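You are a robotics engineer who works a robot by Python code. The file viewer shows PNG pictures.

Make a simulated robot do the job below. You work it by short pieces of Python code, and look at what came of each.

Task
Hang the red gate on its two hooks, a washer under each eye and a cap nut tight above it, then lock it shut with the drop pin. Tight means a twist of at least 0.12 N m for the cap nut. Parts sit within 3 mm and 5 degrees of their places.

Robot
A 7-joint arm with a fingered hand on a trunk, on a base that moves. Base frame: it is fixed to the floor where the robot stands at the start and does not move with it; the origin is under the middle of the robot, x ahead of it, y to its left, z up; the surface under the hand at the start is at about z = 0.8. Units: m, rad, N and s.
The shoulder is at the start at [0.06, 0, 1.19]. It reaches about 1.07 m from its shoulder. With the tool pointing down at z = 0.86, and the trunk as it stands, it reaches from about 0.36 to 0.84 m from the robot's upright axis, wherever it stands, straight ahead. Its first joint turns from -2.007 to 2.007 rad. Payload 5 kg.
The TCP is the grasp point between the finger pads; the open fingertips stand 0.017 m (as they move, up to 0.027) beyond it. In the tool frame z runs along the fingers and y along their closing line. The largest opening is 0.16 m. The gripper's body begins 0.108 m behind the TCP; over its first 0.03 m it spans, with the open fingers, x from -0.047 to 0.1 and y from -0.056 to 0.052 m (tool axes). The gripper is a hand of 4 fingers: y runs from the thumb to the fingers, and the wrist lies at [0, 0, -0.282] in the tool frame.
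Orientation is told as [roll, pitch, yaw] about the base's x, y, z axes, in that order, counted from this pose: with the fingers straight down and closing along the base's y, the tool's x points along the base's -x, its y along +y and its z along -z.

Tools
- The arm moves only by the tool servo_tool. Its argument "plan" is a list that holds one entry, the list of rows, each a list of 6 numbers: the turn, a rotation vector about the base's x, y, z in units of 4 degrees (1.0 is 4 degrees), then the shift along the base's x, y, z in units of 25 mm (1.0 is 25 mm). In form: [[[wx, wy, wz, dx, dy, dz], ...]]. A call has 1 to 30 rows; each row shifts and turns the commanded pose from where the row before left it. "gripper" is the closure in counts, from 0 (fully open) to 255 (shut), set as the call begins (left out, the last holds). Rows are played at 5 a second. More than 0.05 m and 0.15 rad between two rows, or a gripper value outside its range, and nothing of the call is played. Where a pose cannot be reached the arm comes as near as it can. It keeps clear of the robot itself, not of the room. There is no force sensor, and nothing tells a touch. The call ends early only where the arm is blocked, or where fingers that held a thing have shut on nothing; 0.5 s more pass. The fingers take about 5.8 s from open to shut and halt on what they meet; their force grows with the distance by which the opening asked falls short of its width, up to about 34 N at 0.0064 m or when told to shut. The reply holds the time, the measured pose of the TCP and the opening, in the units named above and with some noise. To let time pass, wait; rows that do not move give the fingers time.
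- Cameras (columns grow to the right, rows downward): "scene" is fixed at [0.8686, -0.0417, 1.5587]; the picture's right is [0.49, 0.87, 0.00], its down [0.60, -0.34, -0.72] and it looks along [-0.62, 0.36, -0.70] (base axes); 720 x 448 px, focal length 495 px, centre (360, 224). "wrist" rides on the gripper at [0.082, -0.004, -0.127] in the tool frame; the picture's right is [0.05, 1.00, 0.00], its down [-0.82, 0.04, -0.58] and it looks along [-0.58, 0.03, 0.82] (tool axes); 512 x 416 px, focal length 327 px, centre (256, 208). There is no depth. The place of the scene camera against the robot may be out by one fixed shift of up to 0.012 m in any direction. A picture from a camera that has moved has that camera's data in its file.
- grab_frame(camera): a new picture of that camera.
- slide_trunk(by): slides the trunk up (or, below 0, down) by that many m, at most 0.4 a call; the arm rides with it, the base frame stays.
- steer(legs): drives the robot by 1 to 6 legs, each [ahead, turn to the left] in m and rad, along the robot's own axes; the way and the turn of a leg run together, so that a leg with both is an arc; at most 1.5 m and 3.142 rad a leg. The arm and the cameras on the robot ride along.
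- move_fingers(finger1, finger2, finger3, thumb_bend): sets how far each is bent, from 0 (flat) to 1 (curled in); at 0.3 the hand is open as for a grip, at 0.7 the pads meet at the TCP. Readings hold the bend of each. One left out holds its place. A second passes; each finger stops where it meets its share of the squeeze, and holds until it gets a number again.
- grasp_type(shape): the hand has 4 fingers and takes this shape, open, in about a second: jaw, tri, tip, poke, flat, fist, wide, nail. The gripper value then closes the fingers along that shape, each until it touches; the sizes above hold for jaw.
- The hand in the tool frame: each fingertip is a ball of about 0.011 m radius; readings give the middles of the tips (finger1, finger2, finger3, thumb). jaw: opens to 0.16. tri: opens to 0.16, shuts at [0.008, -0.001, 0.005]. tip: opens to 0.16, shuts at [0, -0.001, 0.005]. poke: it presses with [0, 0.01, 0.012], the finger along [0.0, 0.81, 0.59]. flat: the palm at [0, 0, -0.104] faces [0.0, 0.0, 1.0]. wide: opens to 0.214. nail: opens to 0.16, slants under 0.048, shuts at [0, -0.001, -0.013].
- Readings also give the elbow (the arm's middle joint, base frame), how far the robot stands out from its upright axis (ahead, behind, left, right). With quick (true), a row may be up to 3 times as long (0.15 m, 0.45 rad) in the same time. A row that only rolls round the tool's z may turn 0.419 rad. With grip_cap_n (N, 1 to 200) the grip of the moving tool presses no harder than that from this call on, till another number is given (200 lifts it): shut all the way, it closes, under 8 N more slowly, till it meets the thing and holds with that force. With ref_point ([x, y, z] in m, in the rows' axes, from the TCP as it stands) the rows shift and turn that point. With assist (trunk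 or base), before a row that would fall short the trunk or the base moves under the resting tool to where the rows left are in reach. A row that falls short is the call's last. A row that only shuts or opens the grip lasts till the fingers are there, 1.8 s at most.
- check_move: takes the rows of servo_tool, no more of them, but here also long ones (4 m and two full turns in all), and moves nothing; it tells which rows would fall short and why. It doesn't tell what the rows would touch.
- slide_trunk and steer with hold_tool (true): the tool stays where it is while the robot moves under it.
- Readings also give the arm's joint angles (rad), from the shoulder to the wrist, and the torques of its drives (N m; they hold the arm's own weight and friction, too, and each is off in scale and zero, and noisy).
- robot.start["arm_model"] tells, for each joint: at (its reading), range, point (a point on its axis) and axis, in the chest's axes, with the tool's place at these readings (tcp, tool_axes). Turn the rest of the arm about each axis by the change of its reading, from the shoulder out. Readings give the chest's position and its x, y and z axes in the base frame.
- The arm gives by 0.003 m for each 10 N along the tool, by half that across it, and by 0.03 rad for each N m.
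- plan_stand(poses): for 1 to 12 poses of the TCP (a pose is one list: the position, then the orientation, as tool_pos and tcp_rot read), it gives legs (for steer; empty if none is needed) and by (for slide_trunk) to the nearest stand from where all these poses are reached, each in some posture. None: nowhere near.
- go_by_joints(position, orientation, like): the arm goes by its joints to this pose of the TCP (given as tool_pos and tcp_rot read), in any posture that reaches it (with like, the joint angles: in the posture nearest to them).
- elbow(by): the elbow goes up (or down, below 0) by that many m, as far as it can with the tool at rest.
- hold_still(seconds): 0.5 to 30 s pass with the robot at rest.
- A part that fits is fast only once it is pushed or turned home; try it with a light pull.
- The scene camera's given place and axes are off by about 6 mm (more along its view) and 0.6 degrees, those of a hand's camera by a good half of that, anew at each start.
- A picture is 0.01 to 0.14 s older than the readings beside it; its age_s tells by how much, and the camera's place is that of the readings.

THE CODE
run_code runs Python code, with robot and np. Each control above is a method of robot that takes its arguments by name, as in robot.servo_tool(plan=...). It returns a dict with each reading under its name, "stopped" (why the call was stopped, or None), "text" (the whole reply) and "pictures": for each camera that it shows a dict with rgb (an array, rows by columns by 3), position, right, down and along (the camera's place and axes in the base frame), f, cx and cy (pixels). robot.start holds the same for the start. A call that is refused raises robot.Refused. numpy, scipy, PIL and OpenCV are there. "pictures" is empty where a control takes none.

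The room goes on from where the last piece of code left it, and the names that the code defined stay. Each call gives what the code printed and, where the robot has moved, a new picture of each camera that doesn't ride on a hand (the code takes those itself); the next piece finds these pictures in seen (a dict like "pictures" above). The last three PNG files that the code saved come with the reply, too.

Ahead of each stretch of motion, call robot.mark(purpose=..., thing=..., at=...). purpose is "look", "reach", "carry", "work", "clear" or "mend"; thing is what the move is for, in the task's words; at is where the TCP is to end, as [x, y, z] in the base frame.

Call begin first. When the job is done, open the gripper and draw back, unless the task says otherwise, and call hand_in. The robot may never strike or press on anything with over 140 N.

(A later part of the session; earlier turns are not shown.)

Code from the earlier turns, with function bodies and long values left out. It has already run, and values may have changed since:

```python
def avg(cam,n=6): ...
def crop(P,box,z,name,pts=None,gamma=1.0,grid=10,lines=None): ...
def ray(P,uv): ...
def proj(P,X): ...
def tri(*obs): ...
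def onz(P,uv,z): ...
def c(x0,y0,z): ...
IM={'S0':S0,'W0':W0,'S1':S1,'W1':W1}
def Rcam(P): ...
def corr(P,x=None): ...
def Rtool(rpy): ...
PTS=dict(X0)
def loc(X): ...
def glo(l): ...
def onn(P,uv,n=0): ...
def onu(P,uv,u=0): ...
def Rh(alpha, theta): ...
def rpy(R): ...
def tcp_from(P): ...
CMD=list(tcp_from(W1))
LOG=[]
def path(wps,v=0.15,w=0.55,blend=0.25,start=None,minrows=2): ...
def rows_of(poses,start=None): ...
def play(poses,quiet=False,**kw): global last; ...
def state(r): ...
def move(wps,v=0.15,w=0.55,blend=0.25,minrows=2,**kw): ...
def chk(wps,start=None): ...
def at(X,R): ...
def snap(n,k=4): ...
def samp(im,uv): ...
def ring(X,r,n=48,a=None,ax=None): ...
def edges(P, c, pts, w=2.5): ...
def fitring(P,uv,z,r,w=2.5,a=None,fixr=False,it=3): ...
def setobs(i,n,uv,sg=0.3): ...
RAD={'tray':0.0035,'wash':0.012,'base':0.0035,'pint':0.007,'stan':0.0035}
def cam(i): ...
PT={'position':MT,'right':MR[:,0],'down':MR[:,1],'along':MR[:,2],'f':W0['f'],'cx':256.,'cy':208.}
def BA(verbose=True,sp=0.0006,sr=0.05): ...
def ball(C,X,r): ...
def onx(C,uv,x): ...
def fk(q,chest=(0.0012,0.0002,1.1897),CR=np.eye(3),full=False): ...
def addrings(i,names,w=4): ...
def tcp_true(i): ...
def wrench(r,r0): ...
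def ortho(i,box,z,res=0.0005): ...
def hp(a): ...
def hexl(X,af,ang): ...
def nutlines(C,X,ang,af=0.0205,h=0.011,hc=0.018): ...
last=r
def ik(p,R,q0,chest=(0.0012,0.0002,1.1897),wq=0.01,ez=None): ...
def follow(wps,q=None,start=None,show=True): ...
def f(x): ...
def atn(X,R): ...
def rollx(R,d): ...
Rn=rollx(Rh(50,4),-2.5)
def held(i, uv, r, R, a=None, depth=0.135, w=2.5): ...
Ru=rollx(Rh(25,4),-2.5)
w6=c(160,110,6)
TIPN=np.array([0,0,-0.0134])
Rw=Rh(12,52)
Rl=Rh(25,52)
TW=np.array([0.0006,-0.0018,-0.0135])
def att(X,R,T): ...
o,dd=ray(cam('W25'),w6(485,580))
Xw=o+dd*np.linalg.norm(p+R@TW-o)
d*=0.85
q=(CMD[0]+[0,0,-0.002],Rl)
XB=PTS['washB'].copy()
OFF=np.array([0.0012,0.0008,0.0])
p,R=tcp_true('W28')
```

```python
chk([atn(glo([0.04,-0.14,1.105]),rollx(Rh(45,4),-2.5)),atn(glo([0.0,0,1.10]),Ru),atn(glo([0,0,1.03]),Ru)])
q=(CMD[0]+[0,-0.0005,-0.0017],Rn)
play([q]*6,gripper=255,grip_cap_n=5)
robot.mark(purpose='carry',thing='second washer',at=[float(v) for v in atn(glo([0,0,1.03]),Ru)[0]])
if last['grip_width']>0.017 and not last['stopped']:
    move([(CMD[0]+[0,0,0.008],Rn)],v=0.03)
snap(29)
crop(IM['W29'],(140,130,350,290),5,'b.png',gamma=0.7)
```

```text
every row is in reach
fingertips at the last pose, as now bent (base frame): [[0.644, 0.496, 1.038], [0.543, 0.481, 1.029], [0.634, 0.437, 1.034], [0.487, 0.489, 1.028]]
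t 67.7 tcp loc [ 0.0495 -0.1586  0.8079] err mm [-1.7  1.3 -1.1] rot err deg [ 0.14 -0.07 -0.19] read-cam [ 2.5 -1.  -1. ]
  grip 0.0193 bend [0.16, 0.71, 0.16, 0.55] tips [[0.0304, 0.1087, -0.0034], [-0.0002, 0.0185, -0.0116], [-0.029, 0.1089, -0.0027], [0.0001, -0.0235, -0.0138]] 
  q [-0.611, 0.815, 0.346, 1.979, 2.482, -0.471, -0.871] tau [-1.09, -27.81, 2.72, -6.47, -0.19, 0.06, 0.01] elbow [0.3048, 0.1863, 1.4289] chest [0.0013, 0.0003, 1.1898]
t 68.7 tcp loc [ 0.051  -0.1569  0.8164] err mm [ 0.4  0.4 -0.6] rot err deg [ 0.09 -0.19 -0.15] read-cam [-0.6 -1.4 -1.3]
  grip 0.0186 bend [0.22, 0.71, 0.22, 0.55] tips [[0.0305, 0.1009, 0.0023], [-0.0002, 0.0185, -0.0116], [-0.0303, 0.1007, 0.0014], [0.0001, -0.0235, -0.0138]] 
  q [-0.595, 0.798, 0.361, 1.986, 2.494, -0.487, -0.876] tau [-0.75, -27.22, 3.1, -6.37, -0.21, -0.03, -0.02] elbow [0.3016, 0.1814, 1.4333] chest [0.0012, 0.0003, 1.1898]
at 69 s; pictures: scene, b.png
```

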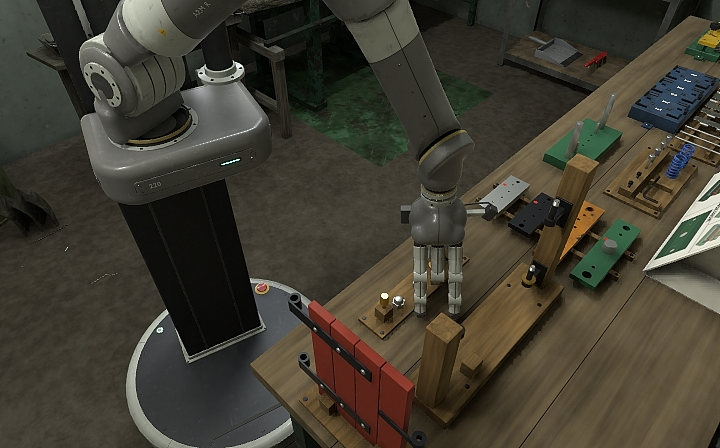

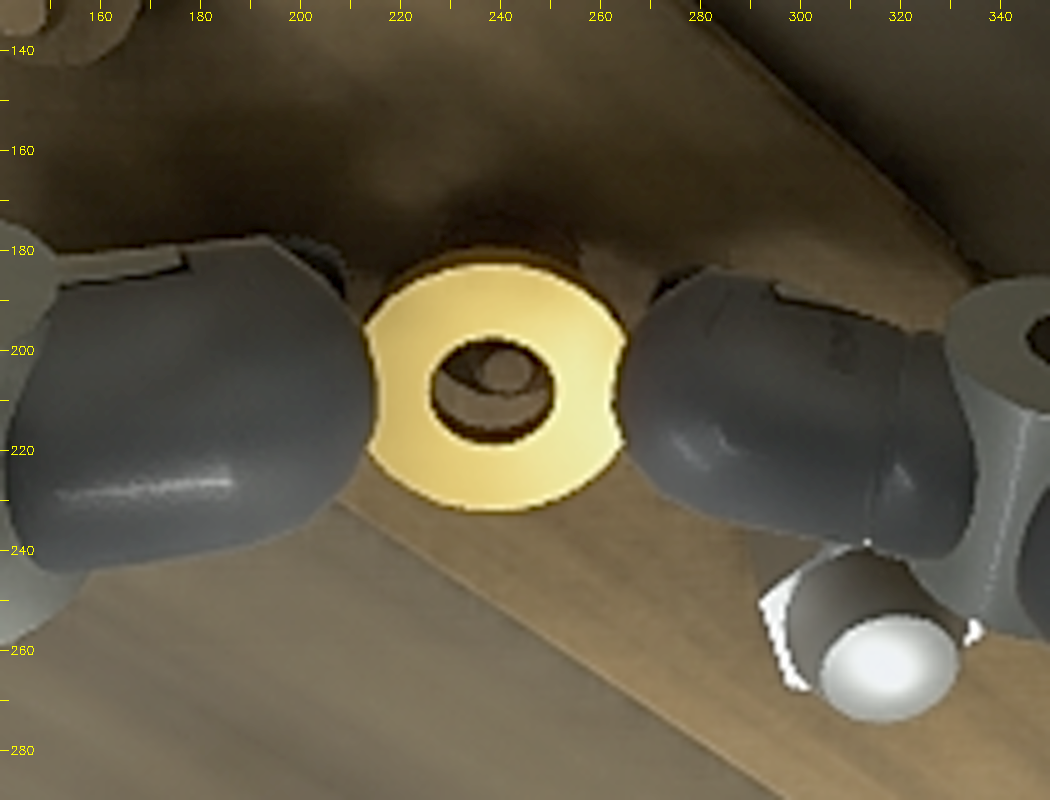

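```python
t,uv,rr,e=held('W29',(238.5,208),0.0053,Rn,w=1.5);print(t,uv,rr)
o,dd=ray(corr(PT),uv);TW=o+dd*(-0.0122-o[2])/dd[2];print(TW)
OFF=np.array([0.0008,-0.0003,0.001])
move([(CMD[0]+[0,0,0.04],Rn),atn(glo([0.04,-0.14,1.105]),rollx(Rh(45,4),-2.5)),att(glo([0.0,0,1.10]),Ru,TW),att(glo([0,0,1.067])+OFF,Ru,TW)],v=0.15,blend=0.2);snap(30)
crop(IM['W30'],(0,0,512,416),2,'a.png',gamma=0.6,grid=20)
crop(IM['W30'],(160,110,330,260),6,'b.png',gamma=0.6)
crop(IM['S30'],(520,160,600,240),10,'c.png',gamma=0.6)
```

```text
[-0.0015 -0.0022 -0.0112] [238.5643 208.5693] 0.00521998096038213
[-0.0008 -0.0022 -0.0122]
STOPPED t: 70.3
tool_pos: [0.3882, 0.3972, 0.9527]
tcp_rot: [0.046, 0.069, -2.114]
grip_width: 0.0
shape: nail
bend: [0.02, 0.75, 0.02, 0.85]
fingertips: [[0.0303, 0.1231, -0.0152], [0.0004, 0.0076, -0.0107], [-0.03, 0.124, -0.0149], [0.0005, -0.0126, -0.0136]]
joint angles: [-0.248, 0.639, 0.803, 1.977, 2.628, -0.88, -0.871]
joint torques: [-0.91, -22.99, 5.59, -8.66, -0.16, 0.16, -0.01]
elbow: [0.2975, 0.0892, 1.4844]
joints allow a turn about the tool's z of: [4.014, -3.491]
trunk travel left (down, up): [-0.799, 0.191]
robot x, y, heading: [-0.0025, 0.0019, 0.002]
stands out: [0.526, 0.302, 0.491, 0.345]
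chest position: [0.0013, 0.0006, 1.1898]
chest axes: [[1.0, 0.0, 0.0], [0.0, 1.0, -0.0004], [0.0, 0.0004, 1.0]]
stopped in row 6: the held thing left the tool; the commanded pose is now the measured one
t 70.3 tcp loc [ 0.0454 -0.1499  0.9517] err mm [-134.   -87.8 -104.3] rot err deg [ -0.02  -0.13 -22.9 ] read-cam [ 2.3 -1.4  1. ]
  grip 0.0 bend [0.02, 0.75, 0.02, 0.85] tips [[0.0303, 0.1231, -0.0152], [0.0004, 0.0076, -0.0107], [-0.03, 0.124, -0.0149], [0.0005, -0.0126, -0.0136]] 
  q [-0.248, 0.639, 0.803, 1.977, 2.628, -0.88, -0.871] tau [-0.91, -22.99, 5.59, -8.66, -0.16, 0.16, -0.01] elbow [0.2975, 0.0892, 1.4844] chest [0.0013, 0.0006, 1.1898]
at 70 s; pictures: scene, a.png, b.png, c.png
```

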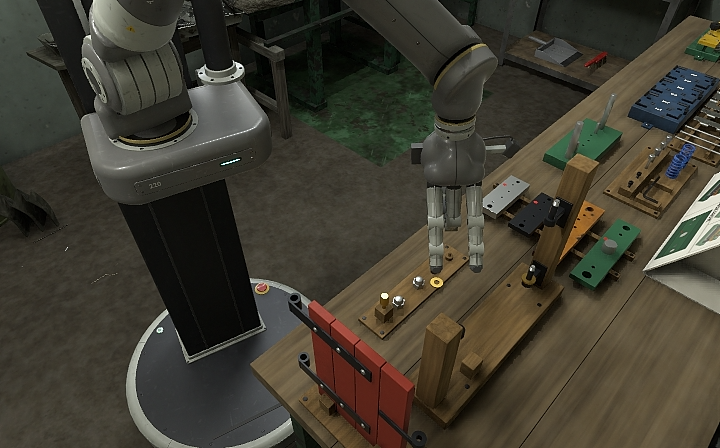

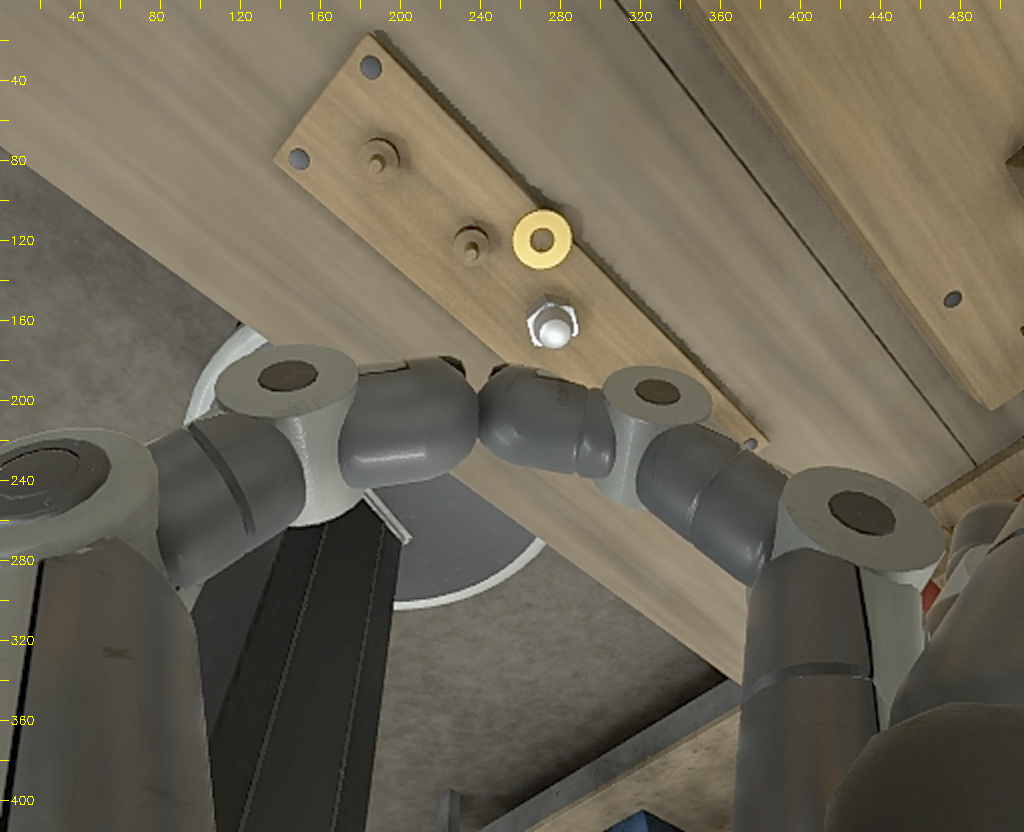

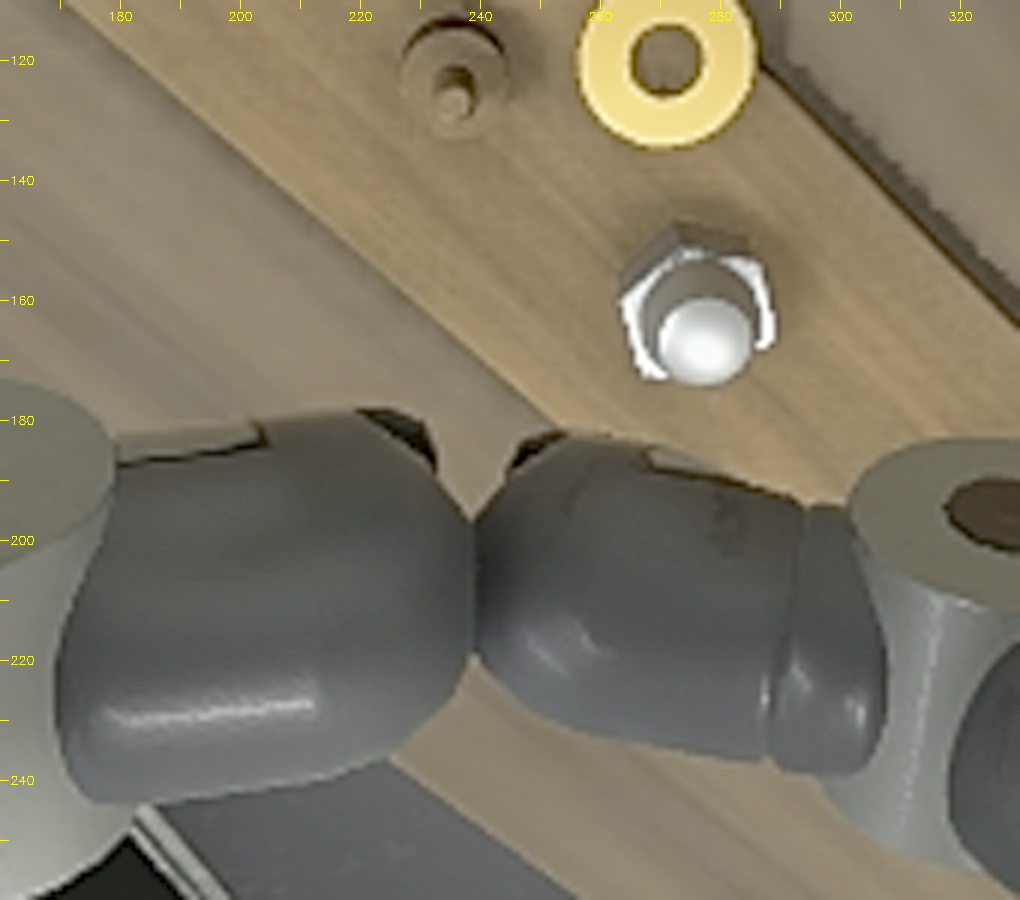

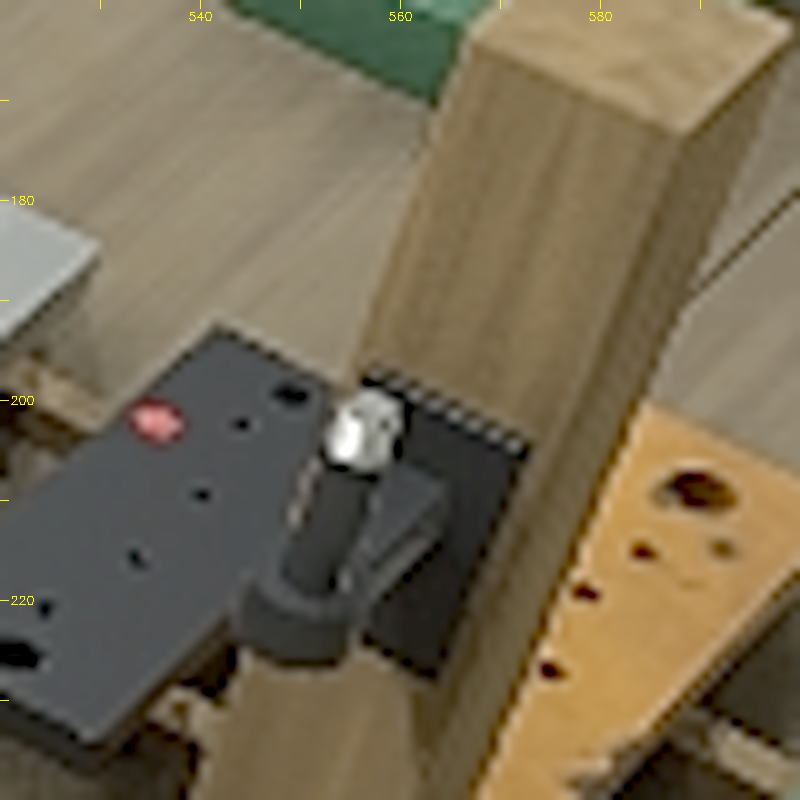

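```python
addrings('W30',['trayS2','trayS1','baseS2','trayS4'],w=2.5);BA(['trayC'],sp=0.001)
p,R=tcp_true('W30');CMD[0]=p+[0.0005,0,0.0005];CMD[1]=R
print(p,fk(last['joint angles'])[0],last['tool_pos'],rpy(R),last['tcp_rot'])
zt=PTS['trayC2'][2]
uv,X,r_,e=fitring(IM['W30'],(271,119.5),zt+0.0025,0.0053,w=1.5);print(uv,r_,e)
uv2,X,r_,e=fitring(IM['S30'],(436.5,282.5),zt+0.0025,0.0121,w=1.5);print(uv2,r_,e)
XB=onz(cam('W30'),uv,zt+0.0025);print(loc(XB),loc(tri((cam('W30'),uv),(cam('S30'),uv2))[0]))
crop(IM['W30'],(200,80,320,190),8,'a.png',gamma=0.7,lines=[proj(cam('W30'),ring(XB,0.0121)),proj(cam('W30'),ring(XB,0.0053))])
crop(IM['S30'],(400,255,470,310),14,'b.png',gamma=0.7,lines=[proj(cam('S30'),ring(XB,0.0121))])
sq=[(XB+[0,0,0.1],Rh(110,2)),(XB+[0,0,0.04],Rh(180,0)),(XB,Rh(180,0)),(XB+[0,0,0.28],Rh(180,0)),(glo([0,0,1.09]),Rh(180,0)),(glo([0,0,1.03]),Rh(180,0))]
chk(sq);follow(sq);
```

```text
W30 trayS2 [-1.8 -0.9] 3.97 0.08
W30 trayS1 [-1.8 -0.9] 4.05 0.08
W30 baseS2 [-1.1 -0.8] 3.94 0.09
W30 trayS4 [-1.7 -0.6] 4.15 0.12
cost 47.12521102255904 n 245
S [ 0.0019 -0.0044  0.01   -0.0055 -0.0157 -0.007 ] [0.0017 0.0019 0.0018 0.002  0.0018 0.0016]
W [0.0044 0.0014 0.0058 0.0025 0.0031 0.0077] [0.0004 0.0004 0.0007 0.001  0.001  0.0015]
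{'W0': [-0.5, 0.4, -0.0], 'W10': [-0.1, -0.7, -0.2], 'W11': [-0.2, -0.4, 0.6], 'W12': [0.5, 0.3, -0.1], 'W13': [-0.3, -0.2, -0.3], 'W14': [-1.4, 1.0, 0.3], 'W15': [0.2, 0.6, -0.4], 'W16': [-0.1, -0.7, 0.3], 'W19': [0.2, 0.1, 0.5], 'W2': [0.7, -0.0, -0.3], 'W20': [-1.1, -0.9, -0.3], 'W21': [0.7, 1.0, -0.3], 'W22': [-0.4, -0.5, 0.1], 'W25': [0.8, 0.9, -0.4], 'W28': [-0.0, -1.0, -0.1], 'W3': [0.3, 1.4, 0.8], 'W30': [0.8, -1.0, 0.1], 'W4': [0.1, -0.0, -0.6], 'W5': [1.0, -0.8, 0.4], 'W7': [-0.9, -1.5, -0.3], 'W8': [-0.9, 0.8, 0.0], 'W9': [0.4, 1.1, 0.1]}
trayC1 [0.3273 0.4556 0.8073] [-0.0262 -0.1894  0.8073] [0.5 0.4 1.5] {'W7': (-0.0, -0.1), 'W8': (-0.1, -0.0), 'W2': (-0.0, 0.1), 'S0': (-0.1, -0.2), 'W0': (-0.5, 0.5)}
trayC2 [0.384  0.4729 0.8073] [-0.0264 -0.1301  0.8073] [0.4 0.5 1.5] {'W4': (-0.0, 0.1), 'W7': (0.4, 0.2), 'W8': (0.0, -0.1), 'W3': (-1.0, -0.4), 'W2': (-0.3, -0.4), 'S0': (-0.0, 0.5), 'W0': (-0.2, 0.0)}
[0.3867 0.3976 0.9518] [0.389  0.3965 0.9518] [0.3882, 0.3972, 0.9527] [ 0.046   0.07   -2.1124] [0.046, 0.069, -2.114]
[271.0824 120.1587] 0.005274499488195426 0.09632287255957682
[436.7017 282.3095] 0.01221132726799201 0.10503792142036415
[ 0.0717 -0.1383  0.8098] [ 0.0711 -0.1381  0.812 ]
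every row is in reach
fingertips at the last pose, as now bent (base frame): [[0.406, 0.42, 1.044], [0.508, 0.483, 1.04], [0.389, 0.478, 1.044], [0.529, 0.489, 1.043]]
[ 0.0717 -0.1383  0.9098] [-0.49  0.63  0.43  1.95  2.86 -0.75 -0.09] err 0.0 elbow [0.28 0.14 1.48]
[ 0.0717 -0.1383  0.8498] [-0.56  0.75  0.34  1.92  2.86 -0.64  1.06] err 0.0 elbow [0.3  0.16 1.45]
[ 0.0717 -0.1383  0.8098] [-0.62  0.82  0.26  1.9   2.86 -0.55  1.02] err 0.0 elbow [0.31 0.19 1.42]
[ 0.0717 -0.1383  1.0898] [ 0.11  0.66  1.27  1.82  2.86 -1.41  1.49] err 0.0 elbow [0.31 0.01 1.49]
[0.   0.   1.09] [-0.28  0.94  1.07  1.19  2.86 -1.71  1.48] err 0.001 elbow [0.36 0.12 1.4 ]
[0.   0.   1.03] [-0.33  0.93  0.9   1.26  2.86 -1.51  1.37] err 0.001 elbow [0.36 0.13 1.4 ]
at 70 s; pictures: scene, a.png, b.png
```

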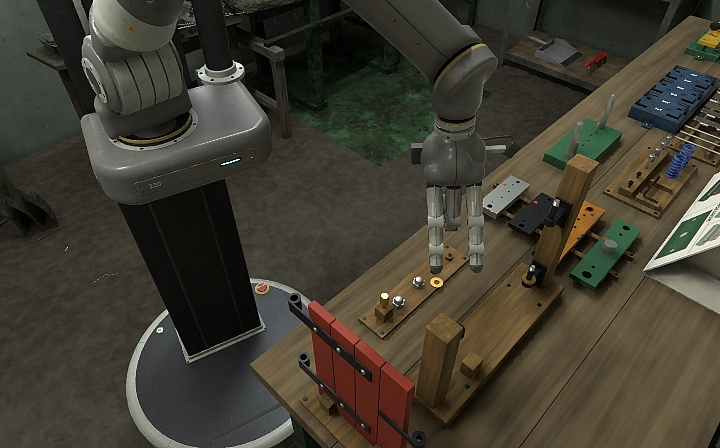

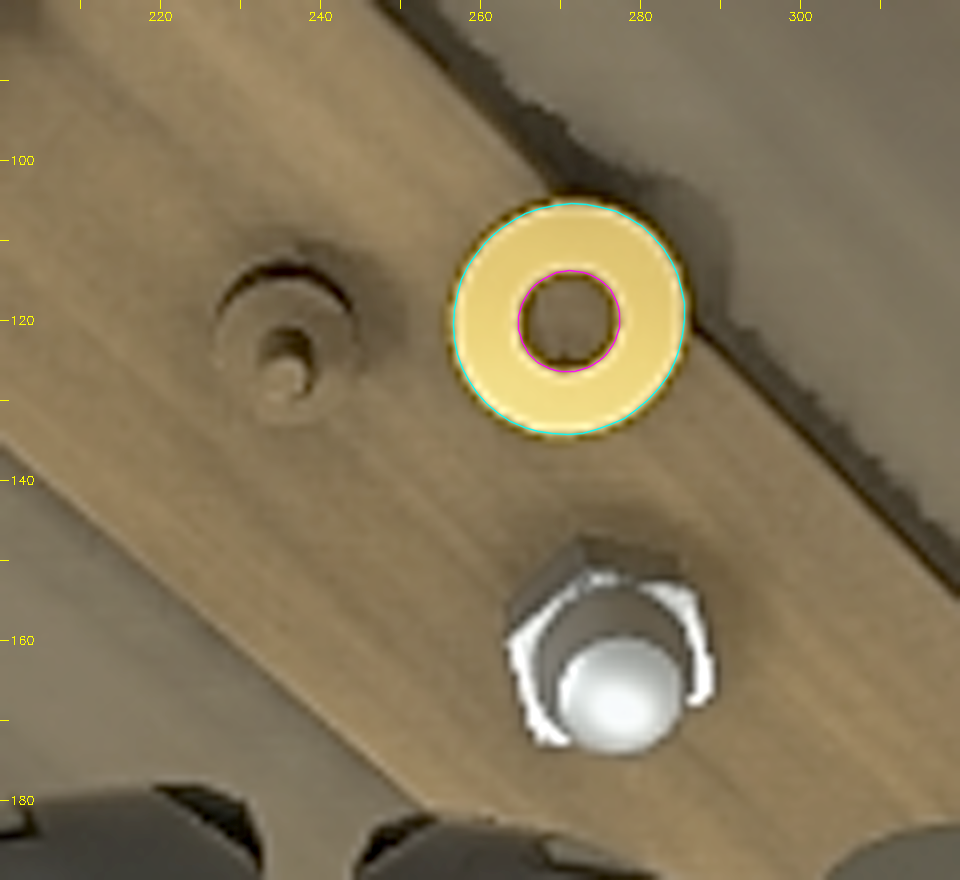

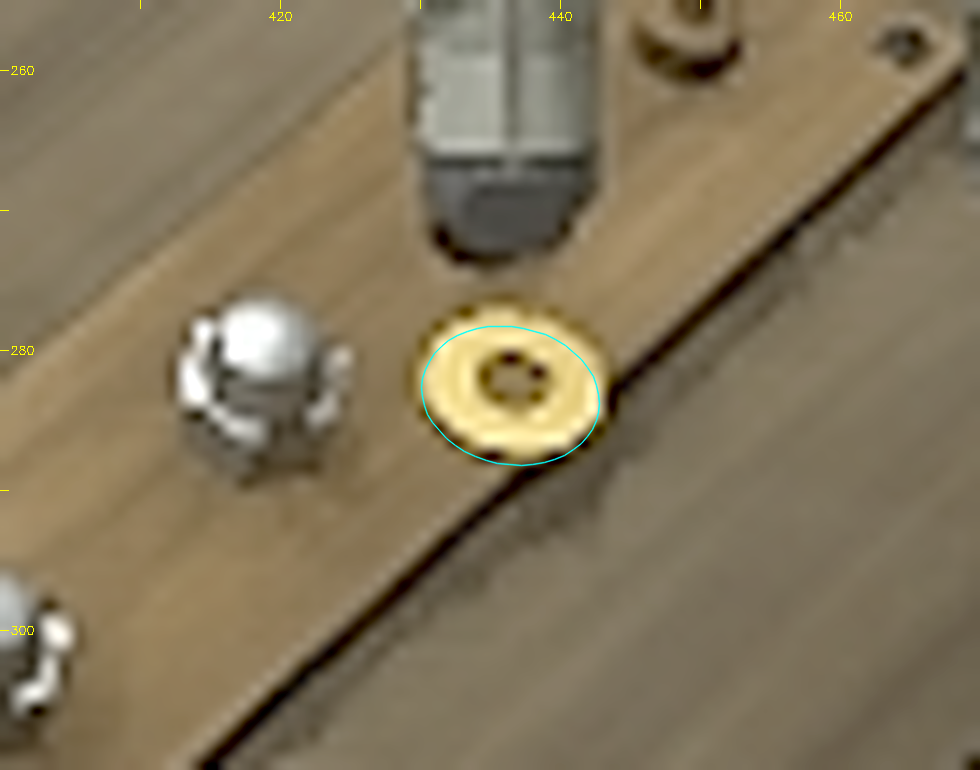

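```python
XB=glo([0.0714,-0.1382,0.808]);Rf=rollx(Rh(171,0),-0.7)
robot.mark(purpose='mend',thing='second washer',at=[float(v) for v in XB])
OFF=np.array([0.0005,0,0.0005])
move([(XB+[0,0,0.085],Rh(150,1)),(XB+[0,0,0.04]+OFF,Rf),(XB+[0,0,0.005]+OFF,Rf)],v=0.08,w=0.68,blend=0.2,gripper=200);snap(31)
crop(IM['W31'],(0,0,512,416),2,'a.png',gamma=0.6,grid=20,pts=proj(cam('W31'),list(PTS.values())),lines=[proj(cam('W31'),ring(XB+[0,0,0.003],0.0121))])
```

```text
t 75.0 tcp loc [ 0.0706 -0.137   0.8149] err mm [0.4 1.1 1.4] rot err deg [ 0.14 -0.09  0.04] read-cam [ 0.6 -1.7 -1.1]
  grip 0.0335 bend [0.02, 0.66, 0.02, 0.51] tips [[0.0303, 0.1231, -0.0152], [0.0004, 0.0272, -0.0115], [-0.03, 0.124, -0.0149], [-0.0004, -0.03, -0.0141]] 
  q [-0.379, 0.895, 0.548, 1.887, 2.529, -0.698, 1.173] tau [-0.75, -28.07, 5.11, -6.31, -0.19, 0.17, -0.02] elbow [0.3526, 0.1402, 1.4044] chest [0.0014, 0.0004, 1.1898]
at 75 s; pictures: scene, a.png
```

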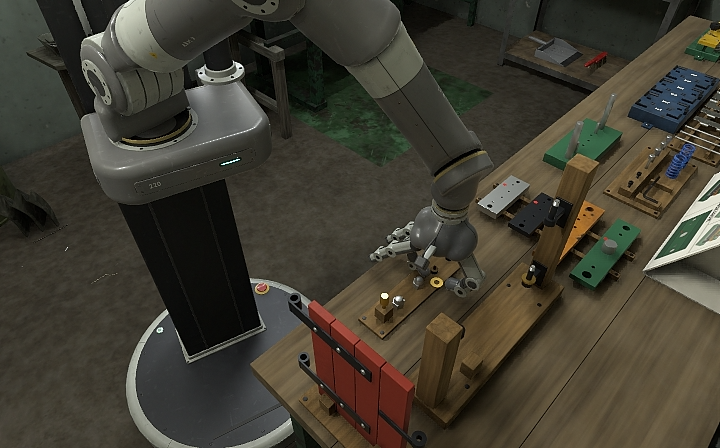

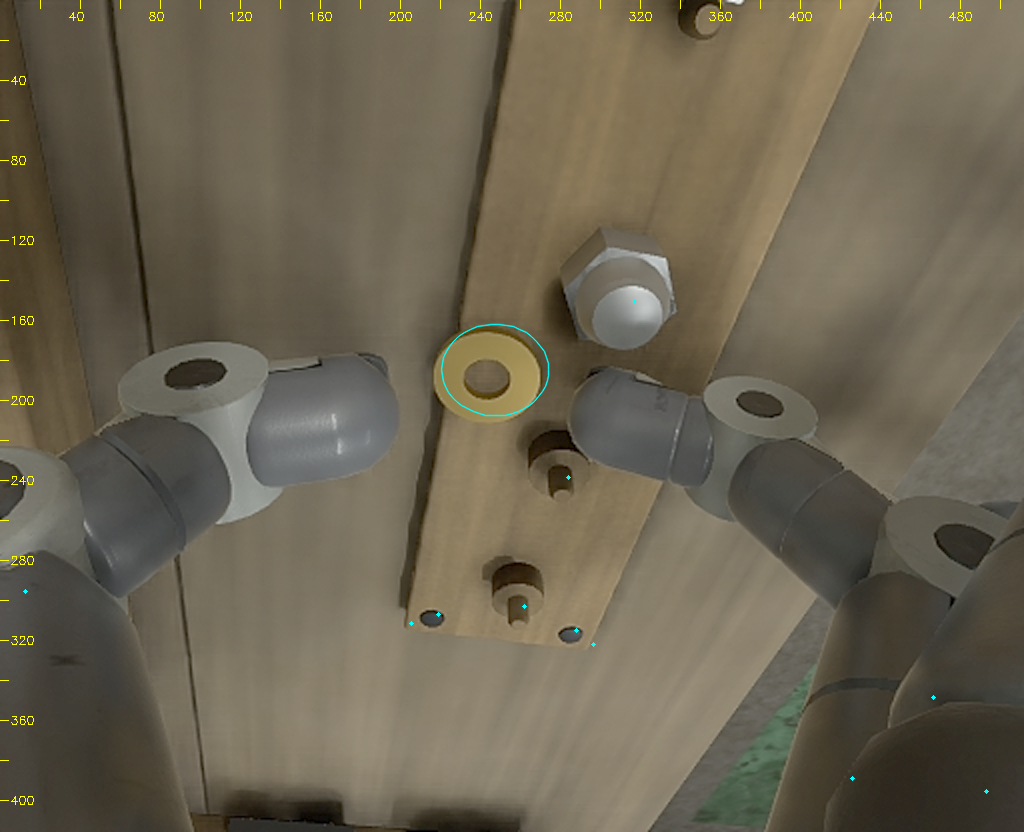

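```python
setobs('W30','flatW',uv,0.25);setobs('S30','flatW',uv2,0.3)
uv,X,r_,e=fitring(IM['W31'],(243.5,189),0.811,0.0053,w=1.5);print(uv,r_,e);setobs('W31','flatW',uv,0.25)
for n,g in(('trayS2',(216,309)),('trayS1',(285,317))):
    uv,X,r_,e=fitring(IM['W31'],g,PTS[n][2],0.004,w=1.5);print(uv,r_,e);setobs('W31',n,uv,0.4)
BA(['flat','trayS1','trayC1','washB','hookU'],sp=0.001)
p,R=tcp_true('W31');d=PTS['flatW']-p;print('true-cmd',p-CMD[0],'washer-tcp',d)
d=d-0.001*Rf[:,1];d[2]=PTS['trayS1'][2]-0.001-p[2]
print(d)
move([(CMD[0]+d,Rf)],v=0.02);snap(32)
uv,X,r_,e=fitring(IM['W32'],proj(cam('W32'),PTS['flatW']),0.811,0.0053,w=4);print(uv,r_,e);setobs('W32','flatW',uv,0.25)
addrings('W32',['trayS2','trayS1'],w=3);BA(False,sp=0.001)
p,R=tcp_true('W32');print('true-cmd',p-CMD[0],'washer-tcp',PTS['flatW']-p,wrench(LOG[-1][0],LOG[-2][0]))
crop(IM['W31'],(140,110,400,290),4,'a.png',gamma=0.7)
crop(IM['W32'],(140,110,400,290),4,'b.png',gamma=0.7)
crop(IM['S32'],(400,250,490,310),12,'c.png',gamma=0.7)
```

```text
[243.457  189.9061] 0.00542219728640053 0.1079912263682259
[216.0074 309.3132] 0.00401880621408852 0.22562448222101159
[285.3601 317.4438] 0.00407784641599314 0.2170591504513017
cost 48.9120979457175 n 252
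S [ 0.0022 -0.0045  0.0102 -0.0056 -0.0156 -0.0072] [0.0017 0.0019 0.0017 0.002  0.0018 0.0016]
W [0.0045 0.0013 0.0057 0.0024 0.0033 0.0076] [0.0004 0.0003 0.0007 0.001  0.001  0.0014]
{'W0': [-0.1, 0.4, -0.1], 'W10': [-0.0, -0.6, -0.2], 'W11': [-0.1, -0.3, 0.6], 'W12': [0.5, 0.4, -0.0], 'W13': [-0.2, -0.1, -0.2], 'W14': [-1.3, 1.0, 0.3], 'W15': [0.2, 0.6, -0.3], 'W16': [-0.1, -0.7, 0.4], 'W19': [0.2, 0.0, 0.6], 'W2': [0.8, -0.0, -0.3], 'W20': [-1.2, -0.9, -0.3], 'W21': [0.6, 1.0, -0.2], 'W22': [-0.4, -0.4, 0.1], 'W25': [0.8, 1.0, -0.4], 'W28': [-0.1, -0.9, 0.0], 'W3': [0.3, 1.5, 0.8], 'W30': [0.7, -0.9, 0.2], 'W31': [-0.8, -1.1, -0.8], 'W4': [0.1, 0.0, -0.6], 'W5': [1.0, -0.8, 0.5], 'W7': [-0.9, -1.4, -0.3], 'W8': [-0.9, 0.8, 0.1], 'W9': [0.4, 1.1, 0.1]}
flatW [0.4049 0.3775 0.812 ] [ 0.071  -0.1378  0.812 ] [0.4 0.4 0.9] {'W30': (-0.0, 0.1), 'S30': (0.1, 0.1), 'W31': (-0.0, 0.0)}
hookU [0.5162 0.4857 1.0605] [-0.0003  0.0001  1.0605] [0.4 0.4 0.7] {'S0': (-0.1, -0.3), 'W0': (-0.2, -0.3), 'W19': (0.2, 0.6), 'W21': (-0.1, -0.0), 'W20': (-0.1, -0.0), 'W22': (0.0, -0.0)}
trayC1 [0.3275 0.4558 0.8075] [-0.0263 -0.1891  0.8075] [0.5 0.4 1.5] {'W7': (-0.0, -0.1), 'W8': (-0.1, -0.0), 'W2': (-0.0, 0.1), 'S0': (-0.1, -0.2), 'W0': (-0.5, 0.5)}
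trayS1 [0.3373 0.4508 0.809 ] [-0.0188 -0.1812  0.809 ] [0.4 0.4 0.7] {'S0': (0.1, -0.0), 'W0': (-0.1, 0.0), 'W2': (0.1, -0.0), 'W3': (0.0, 0.1), 'W14': (-0.0, 0.0), 'W19': (0.0, -0.1), 'W28': (-0.1, -0.0), 'W30': (0.0, 0.0), 'W31': (0.1, -0.1)}
washB [0.3784 0.3903 0.82  ] [ 0.0511 -0.1594  0.82  ] [0.4 0.4 0.8] {'S0': (0.1, 0.1), 'W0': (0.0, -0.0), 'W2': (0.0, -0.2), 'W3': (0.0, 0.0), 'W4': (-0.1, -0.0), 'W5': (-0.1, 0.1), 'W7': (-0.2, 0.0), 'W8': (0.0, -0.0), 'W9': (0.1, 0.0), 'W10': (0.1, -0.0), 'W11': (-0.0, 0.0), 'W12': (0.1, -0.0), 'W13': (0.1, -0.0), 'W14': (0.0, 0.0), 'W15': (0.0, -0.0), 'W16': (-0.1, 0.0), 'W28': (0.0, -0.0)}
true-cmd [-0.0004  0.0001  0.0006] washer-tcp [ 0.0002  0.0004 -0.0021]
[ 0.0011  0.0009 -0.0061]
t 76.0 tcp loc [ 0.0703 -0.136   0.808 ] err mm [0.2 0.9 0.6] rot err deg [ 0.12 -0.15  0.14] read-cam [-0.3 -1.2 -0.4]
  grip 0.0335 bend [0.02, 0.66, 0.02, 0.51] tips [[0.0303, 0.1231, -0.0152], [0.0004, 0.0272, -0.0115], [-0.03, 0.124, -0.0149], [-0.0004, -0.03, -0.0141]] 
  q [-0.387, 0.909, 0.539, 1.88, 2.519, -0.689, 1.176] tau [-1.38, -28.94, 5.09, -6.24, -0.07, 0.14, 0.07] elbow [0.3519, 0.1427, 1.4005] chest [0.0013, 0.0003, 1.1898]
[244.9806 196.0128] 0.0053972084703489505 0.12214674452399142
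W32 trayS2 [-2.6  0.1] 4.01 0.13
W32 trayS1 [-2.5  0.1] 4.07 0.15
cost 49.75643401412374 n 258
S [ 0.0023 -0.0045  0.0101 -0.0056 -0.0156 -0.0073] [0.0017 0.0019 0.0017 0.002  0.0018 0.0016]
W [0.0047 0.0012 0.0057 0.0024 0.0034 0.0075] [0.0003 0.0003 0.0007 0.001  0.001  0.0014]
{'W0': [0.1, 0.3, -0.1], 'W10': [0.0, -0.6, -0.2], 'W11': [-0.1, -0.2, 0.6], 'W12': [0.5, 0.5, -0.0], 'W13': [-0.2, -0.1, -0.2], 'W14': [-1.3, 1.0, 0.3], 'W15': [0.2, 0.6, -0.3], 'W16': [-0.1, -0.7, 0.4], 'W19': [0.2, 0.0, 0.6], 'W2': [0.8, -0.1, -0.4], 'W20': [-1.2, -0.9, -0.3], 'W21': [0.6, 1.0, -0.2], 'W22': [-0.4, -0.4, 0.1], 'W25': [0.8, 1.0, -0.4], 'W28': [-0.0, -0.8, 0.0], 'W3': [0.4, 1.5, 0.8], 'W30': [0.7, -0.8, 0.2], 'W31': [-0.5, -0.9, -0.7], 'W32': [-1.1, -0.5, -0.1], 'W4': [0.1, 0.1, -0.6], 'W5': [1.1, -0.7, 0.5], 'W7': [-0.9, -1.4, -0.3], 'W8': [-0.8, 0.9, 0.1], 'W9': [0.4, 1.2, 0.1]}
true-cmd [-0.0008  0.0003  0.0005] washer-tcp [-0.0003 -0.0007  0.0041] [ 1.0707  0.1548 -1.9153  0.0592  0.2531  0.0902]
at 76 s; pictures: scene, a.png, b.png, c.png
```

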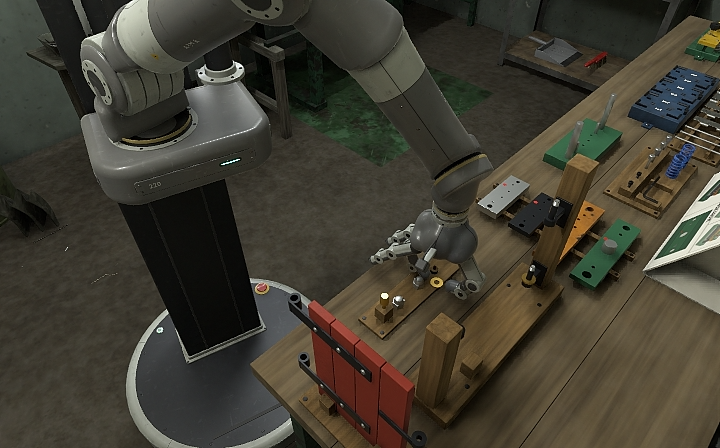

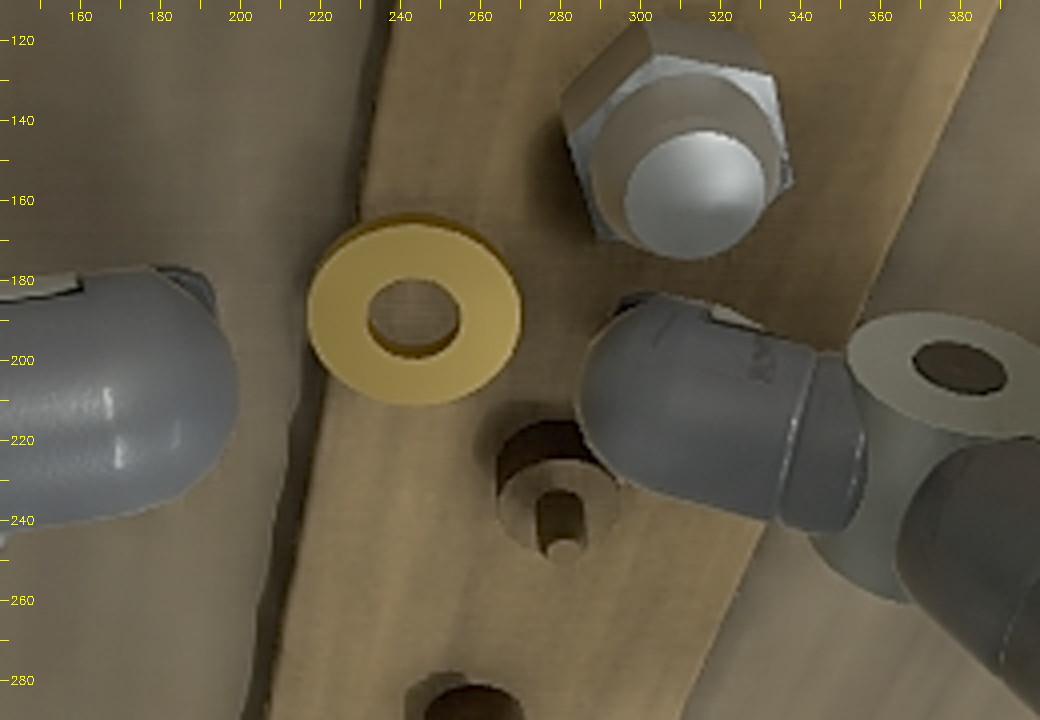

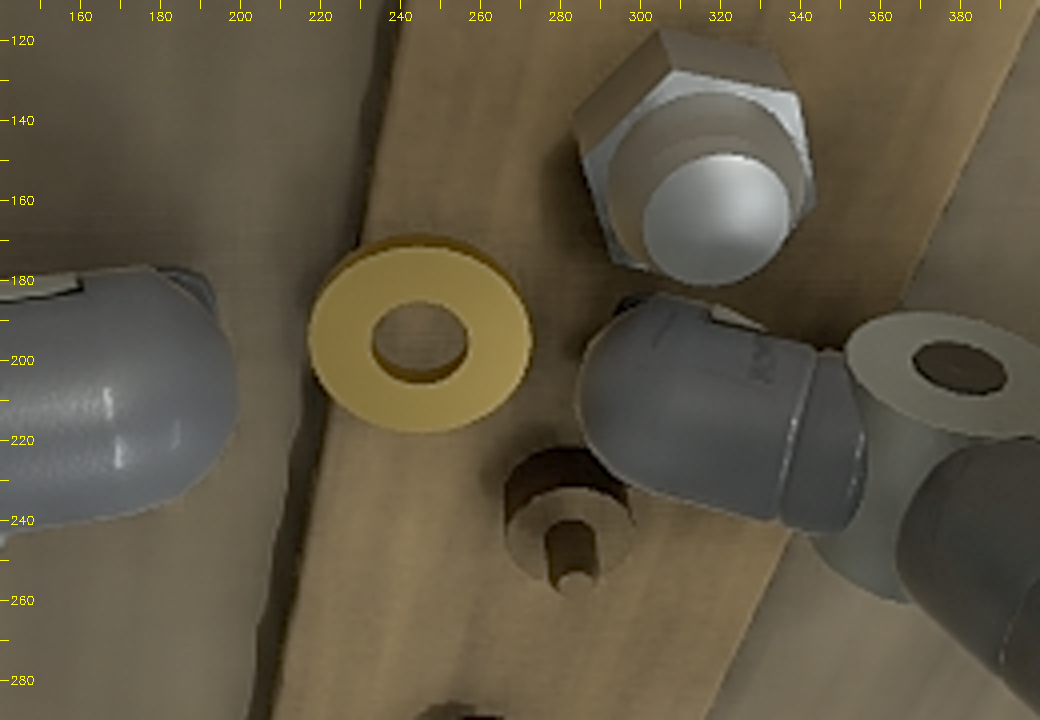

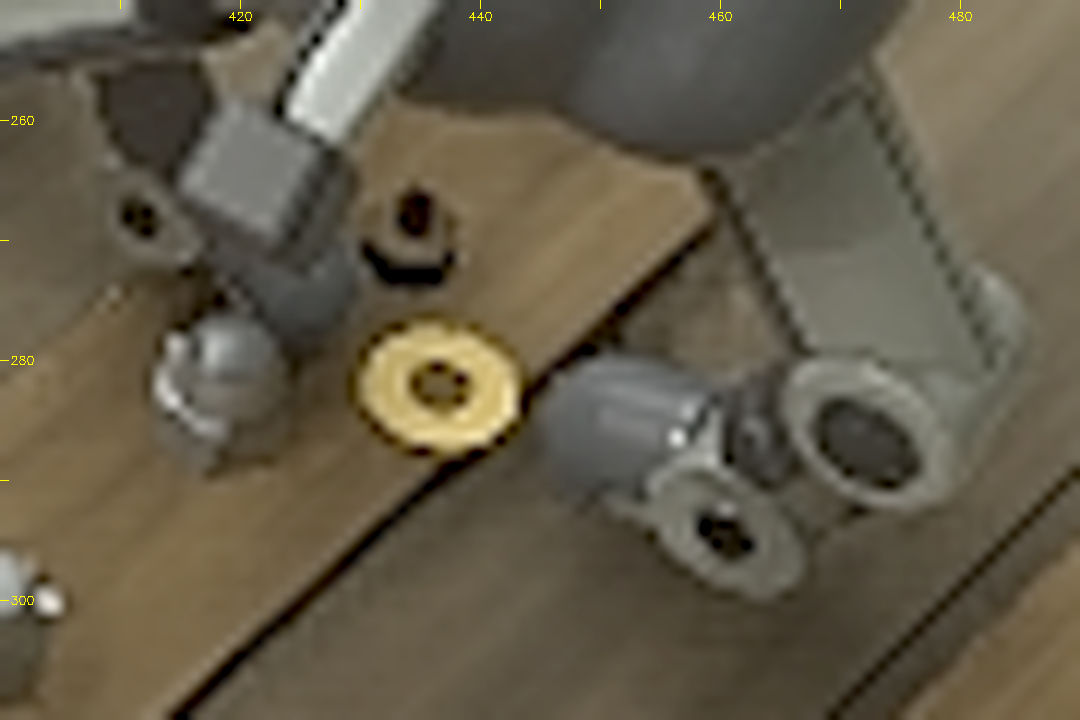

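```python
q=(CMD[0]+[0,-0.0005,-0.0013],Rf)
play([q,q]);snap(33);print(wrench(LOG[-1][0],LOG[-2][0]))
addrings('W33',['trayS2','trayS1'],w=3);RAD['flat']=0.0053;addrings('W33',['flatW'],w=3);BA(False,sp=0.001)
p,R=tcp_true('W33');print('true-cmd',p-CMD[0],'washer-tcp',PTS['flatW']-p)
play([q]*6,gripper=255,grip_cap_n=5);snap(34)
crop(IM['W33'],(140,110,400,290),4,'a.png',gamma=0.7)
crop(IM['W34'],(140,110,400,290),4,'b.png',gamma=0.7)
crop(IM['S34'],(400,250,490,310),12,'c.png',gamma=0.7)
```

```text
t 76.5 tcp loc [ 0.0703 -0.1368  0.8072] err mm [-0.6  1.1  1.1] rot err deg [ 0.12 -0.17  0.02] read-cam [-0.  -0.5 -0.6]
  grip 0.034 bend [0.02, 0.66, 0.02, 0.51] tips [[0.0303, 0.1231, -0.0152], [0.0, 0.0269, -0.0117], [-0.03, 0.124, -0.0149], [-0.0004, -0.03, -0.0141]] 
  q [-0.386, 0.911, 0.539, 1.878, 2.519, -0.689, 1.175] tau [-0.4, -27.11, 4.6, -6.67, -0.14, -0.13, -0.1] elbow [0.3579, 0.1425, 1.4025] chest [0.0013, 0.0002, 1.1898]
[-3.6798 -1.9409  3.8183  0.7569 -1.2494 -0.176 ]
W33 trayS2 [-0.2  0.5] 4.01 0.21
W33 trayS1 [-0.3  0.5] 3.99 0.2
W33 flatW [0.1 1. ] 5.35 0.09
cost 50.343689121503125 n 264
S [ 0.0023 -0.0045  0.0102 -0.0056 -0.0156 -0.0073] [0.0017 0.0019 0.0017 0.002  0.0018 0.0016]
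W [0.0047 0.0012 0.0056 0.0024 0.0034 0.0075] [0.0003 0.0003 0.0006 0.001  0.001  0.0014]
{'W0': [0.1, 0.3, -0.1], 'W10': [0.0, -0.6, -0.2], 'W11': [-0.1, -0.2, 0.6], 'W12': [0.5, 0.5, -0.0], 'W13': [-0.2, -0.1, -0.2], 'W14': [-1.3, 1.0, 0.3], 'W15': [0.2, 0.6, -0.3], 'W16': [-0.1, -0.7, 0.4], 'W19': [0.2, 0.0, 0.6], 'W2': [0.8, -0.1, -0.4], 'W20': [-1.2, -0.9, -0.3], 'W21': [0.6, 1.0, -0.2], 'W22': [-0.4, -0.4, 0.1], 'W25': [0.8, 1.0, -0.4], 'W28': [-0.1, -0.8, 0.1], 'W3': [0.4, 1.5, 0.8], 'W30': [0.7, -0.8, 0.2], 'W31': [-0.6, -0.9, -0.7], 'W32': [-1.1, -0.4, -0.1], 'W33': [0.2, -0.4, 0.1], 'W4': [0.1, 0.1, -0.6], 'W5': [1.1, -0.7, 0.5], 'W7': [-0.9, -1.4, -0.3], 'W8': [-0.8, 0.9, 0.1], 'W9': [0.4, 1.2, 0.1]}
true-cmd [-0.0004  0.0006  0.0012] washer-tcp [-0.0008 -0.0005  0.0048]
t 79.1 tcp loc [ 0.0714 -0.137   0.809 ] err mm [-0.5 -0.   2.9] rot err deg [-0.1   0.36  0.03] read-cam [ 0.7 -1.3 -3.1]
  grip 0.013 bend [0.19, 0.72, 0.2, 0.56] tips [[0.0297, 0.1035, -0.0005], [-0.0001, 0.0165, -0.013], [-0.0301, 0.1045, 0.0002], [-0.0003, -0.021, -0.015]] 
  q [-0.38, 0.915, 0.546, 1.873, 2.531, -0.703, 1.168] tau [-0.11, -27.17, 4.82, -7.49, -0.37, 0.33, 0.02] elbow [0.3554, 0.1409, 1.3964] chest [0.0012, 0.0002, 1.1898]
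at 79 s; pictures: scene, a.png, b.png, c.png
```

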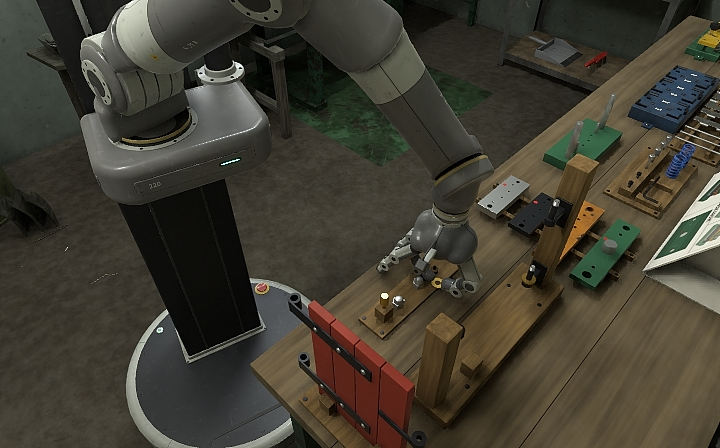

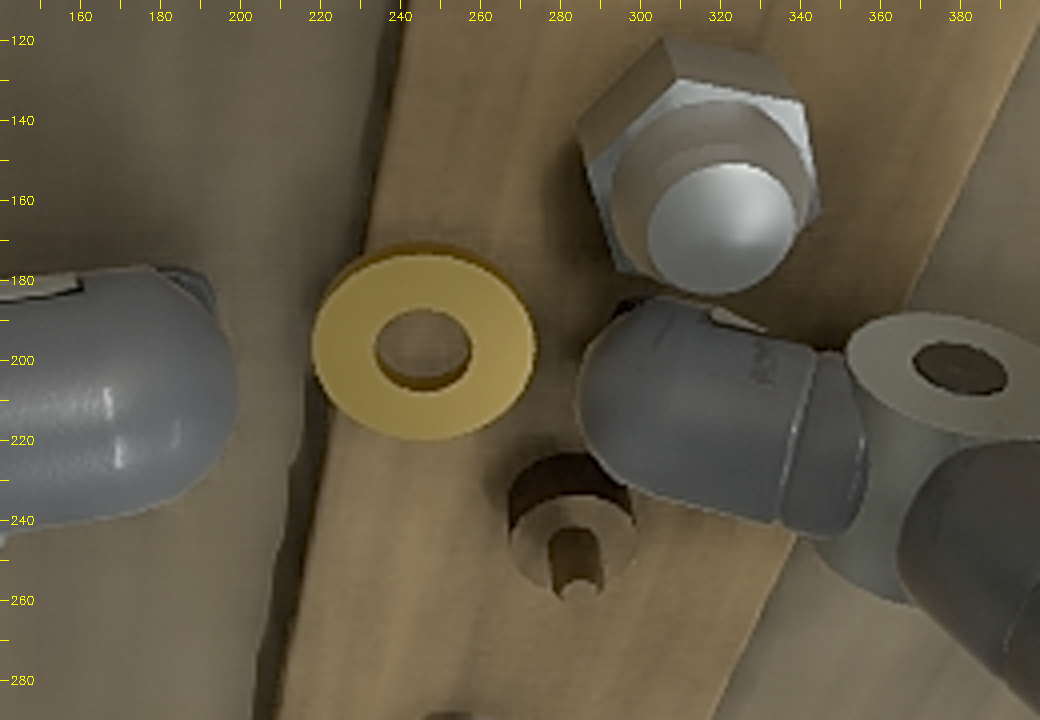

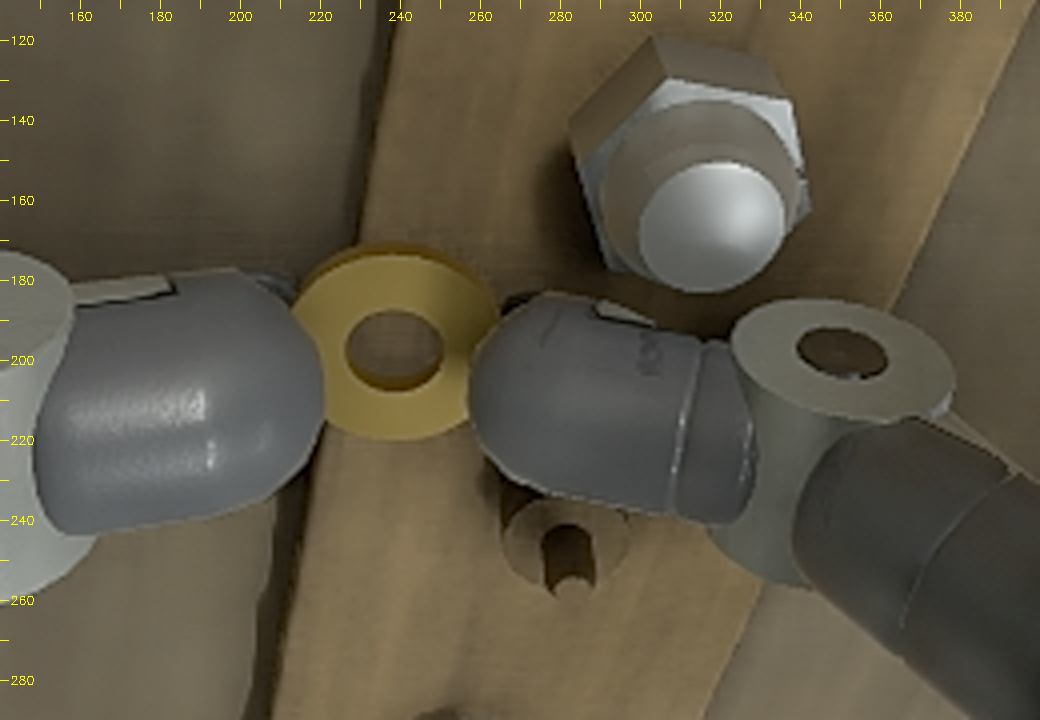

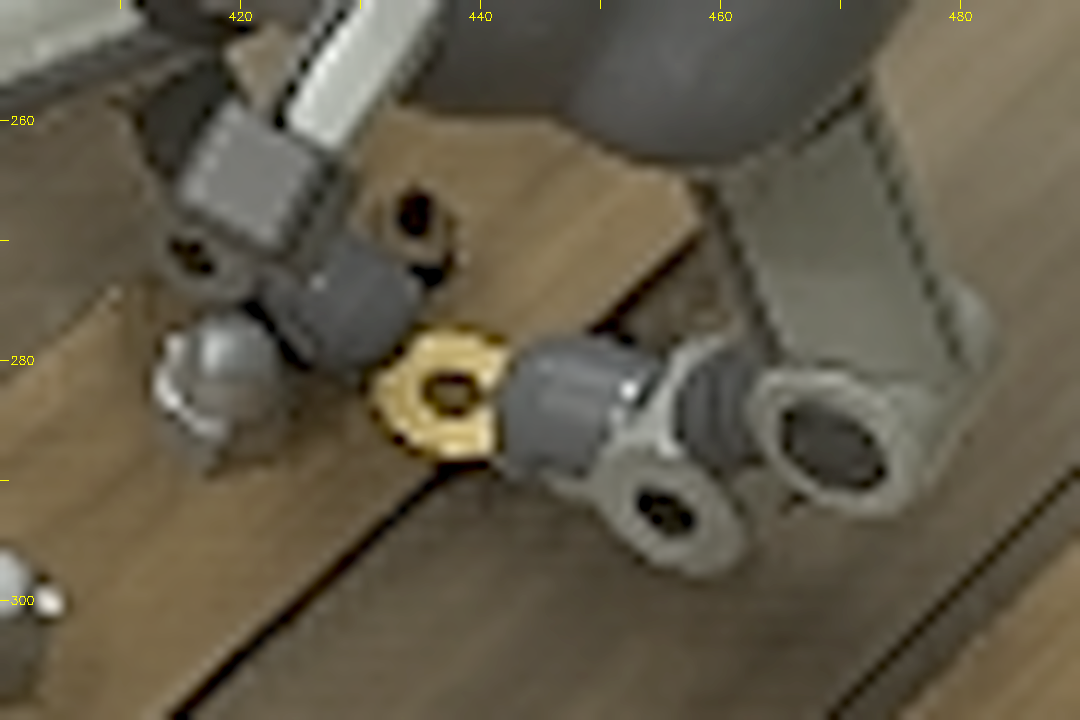

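```python
robot.mark(purpose='carry',thing='second washer',at=[float(v) for v in glo([0,0,1.028])])
move([(CMD[0]+[0,0,0.006]+0.002*Rf[:,1],Rf)],v=0.015);snap(35)
crop(IM['W35'],(140,110,400,290),4,'b.png',gamma=0.7)
crop(IM['S35'],(400,250,490,310),12,'c.png',gamma=0.7)
```

```text
t 80.3 tcp loc [ 0.0721 -0.1385  0.8125] err mm [ 0.1 -0.2  0.4] rot err deg [ 0.12 -0.12  0.1 ] read-cam [ 1.3  1.  -0.3]
  grip 0.013 bend [0.21, 0.72, 0.22, 0.56] tips [[0.0295, 0.1014, 0.0019], [-0.0001, 0.0165, -0.013], [-0.03, 0.1014, 0.0023], [-0.0003, -0.021, -0.015]] 
  q [-0.382, 0.899, 0.545, 1.887, 2.524, -0.693, 1.175] tau [-1.32, -28.48, 4.85, -6.39, -0.14, 0.1, 0.09] elbow [0.3519, 0.1406, 1.4056] chest [0.0013, 0.0004, 1.1898]
at 80 s; pictures: scene, b.png, c.png
```

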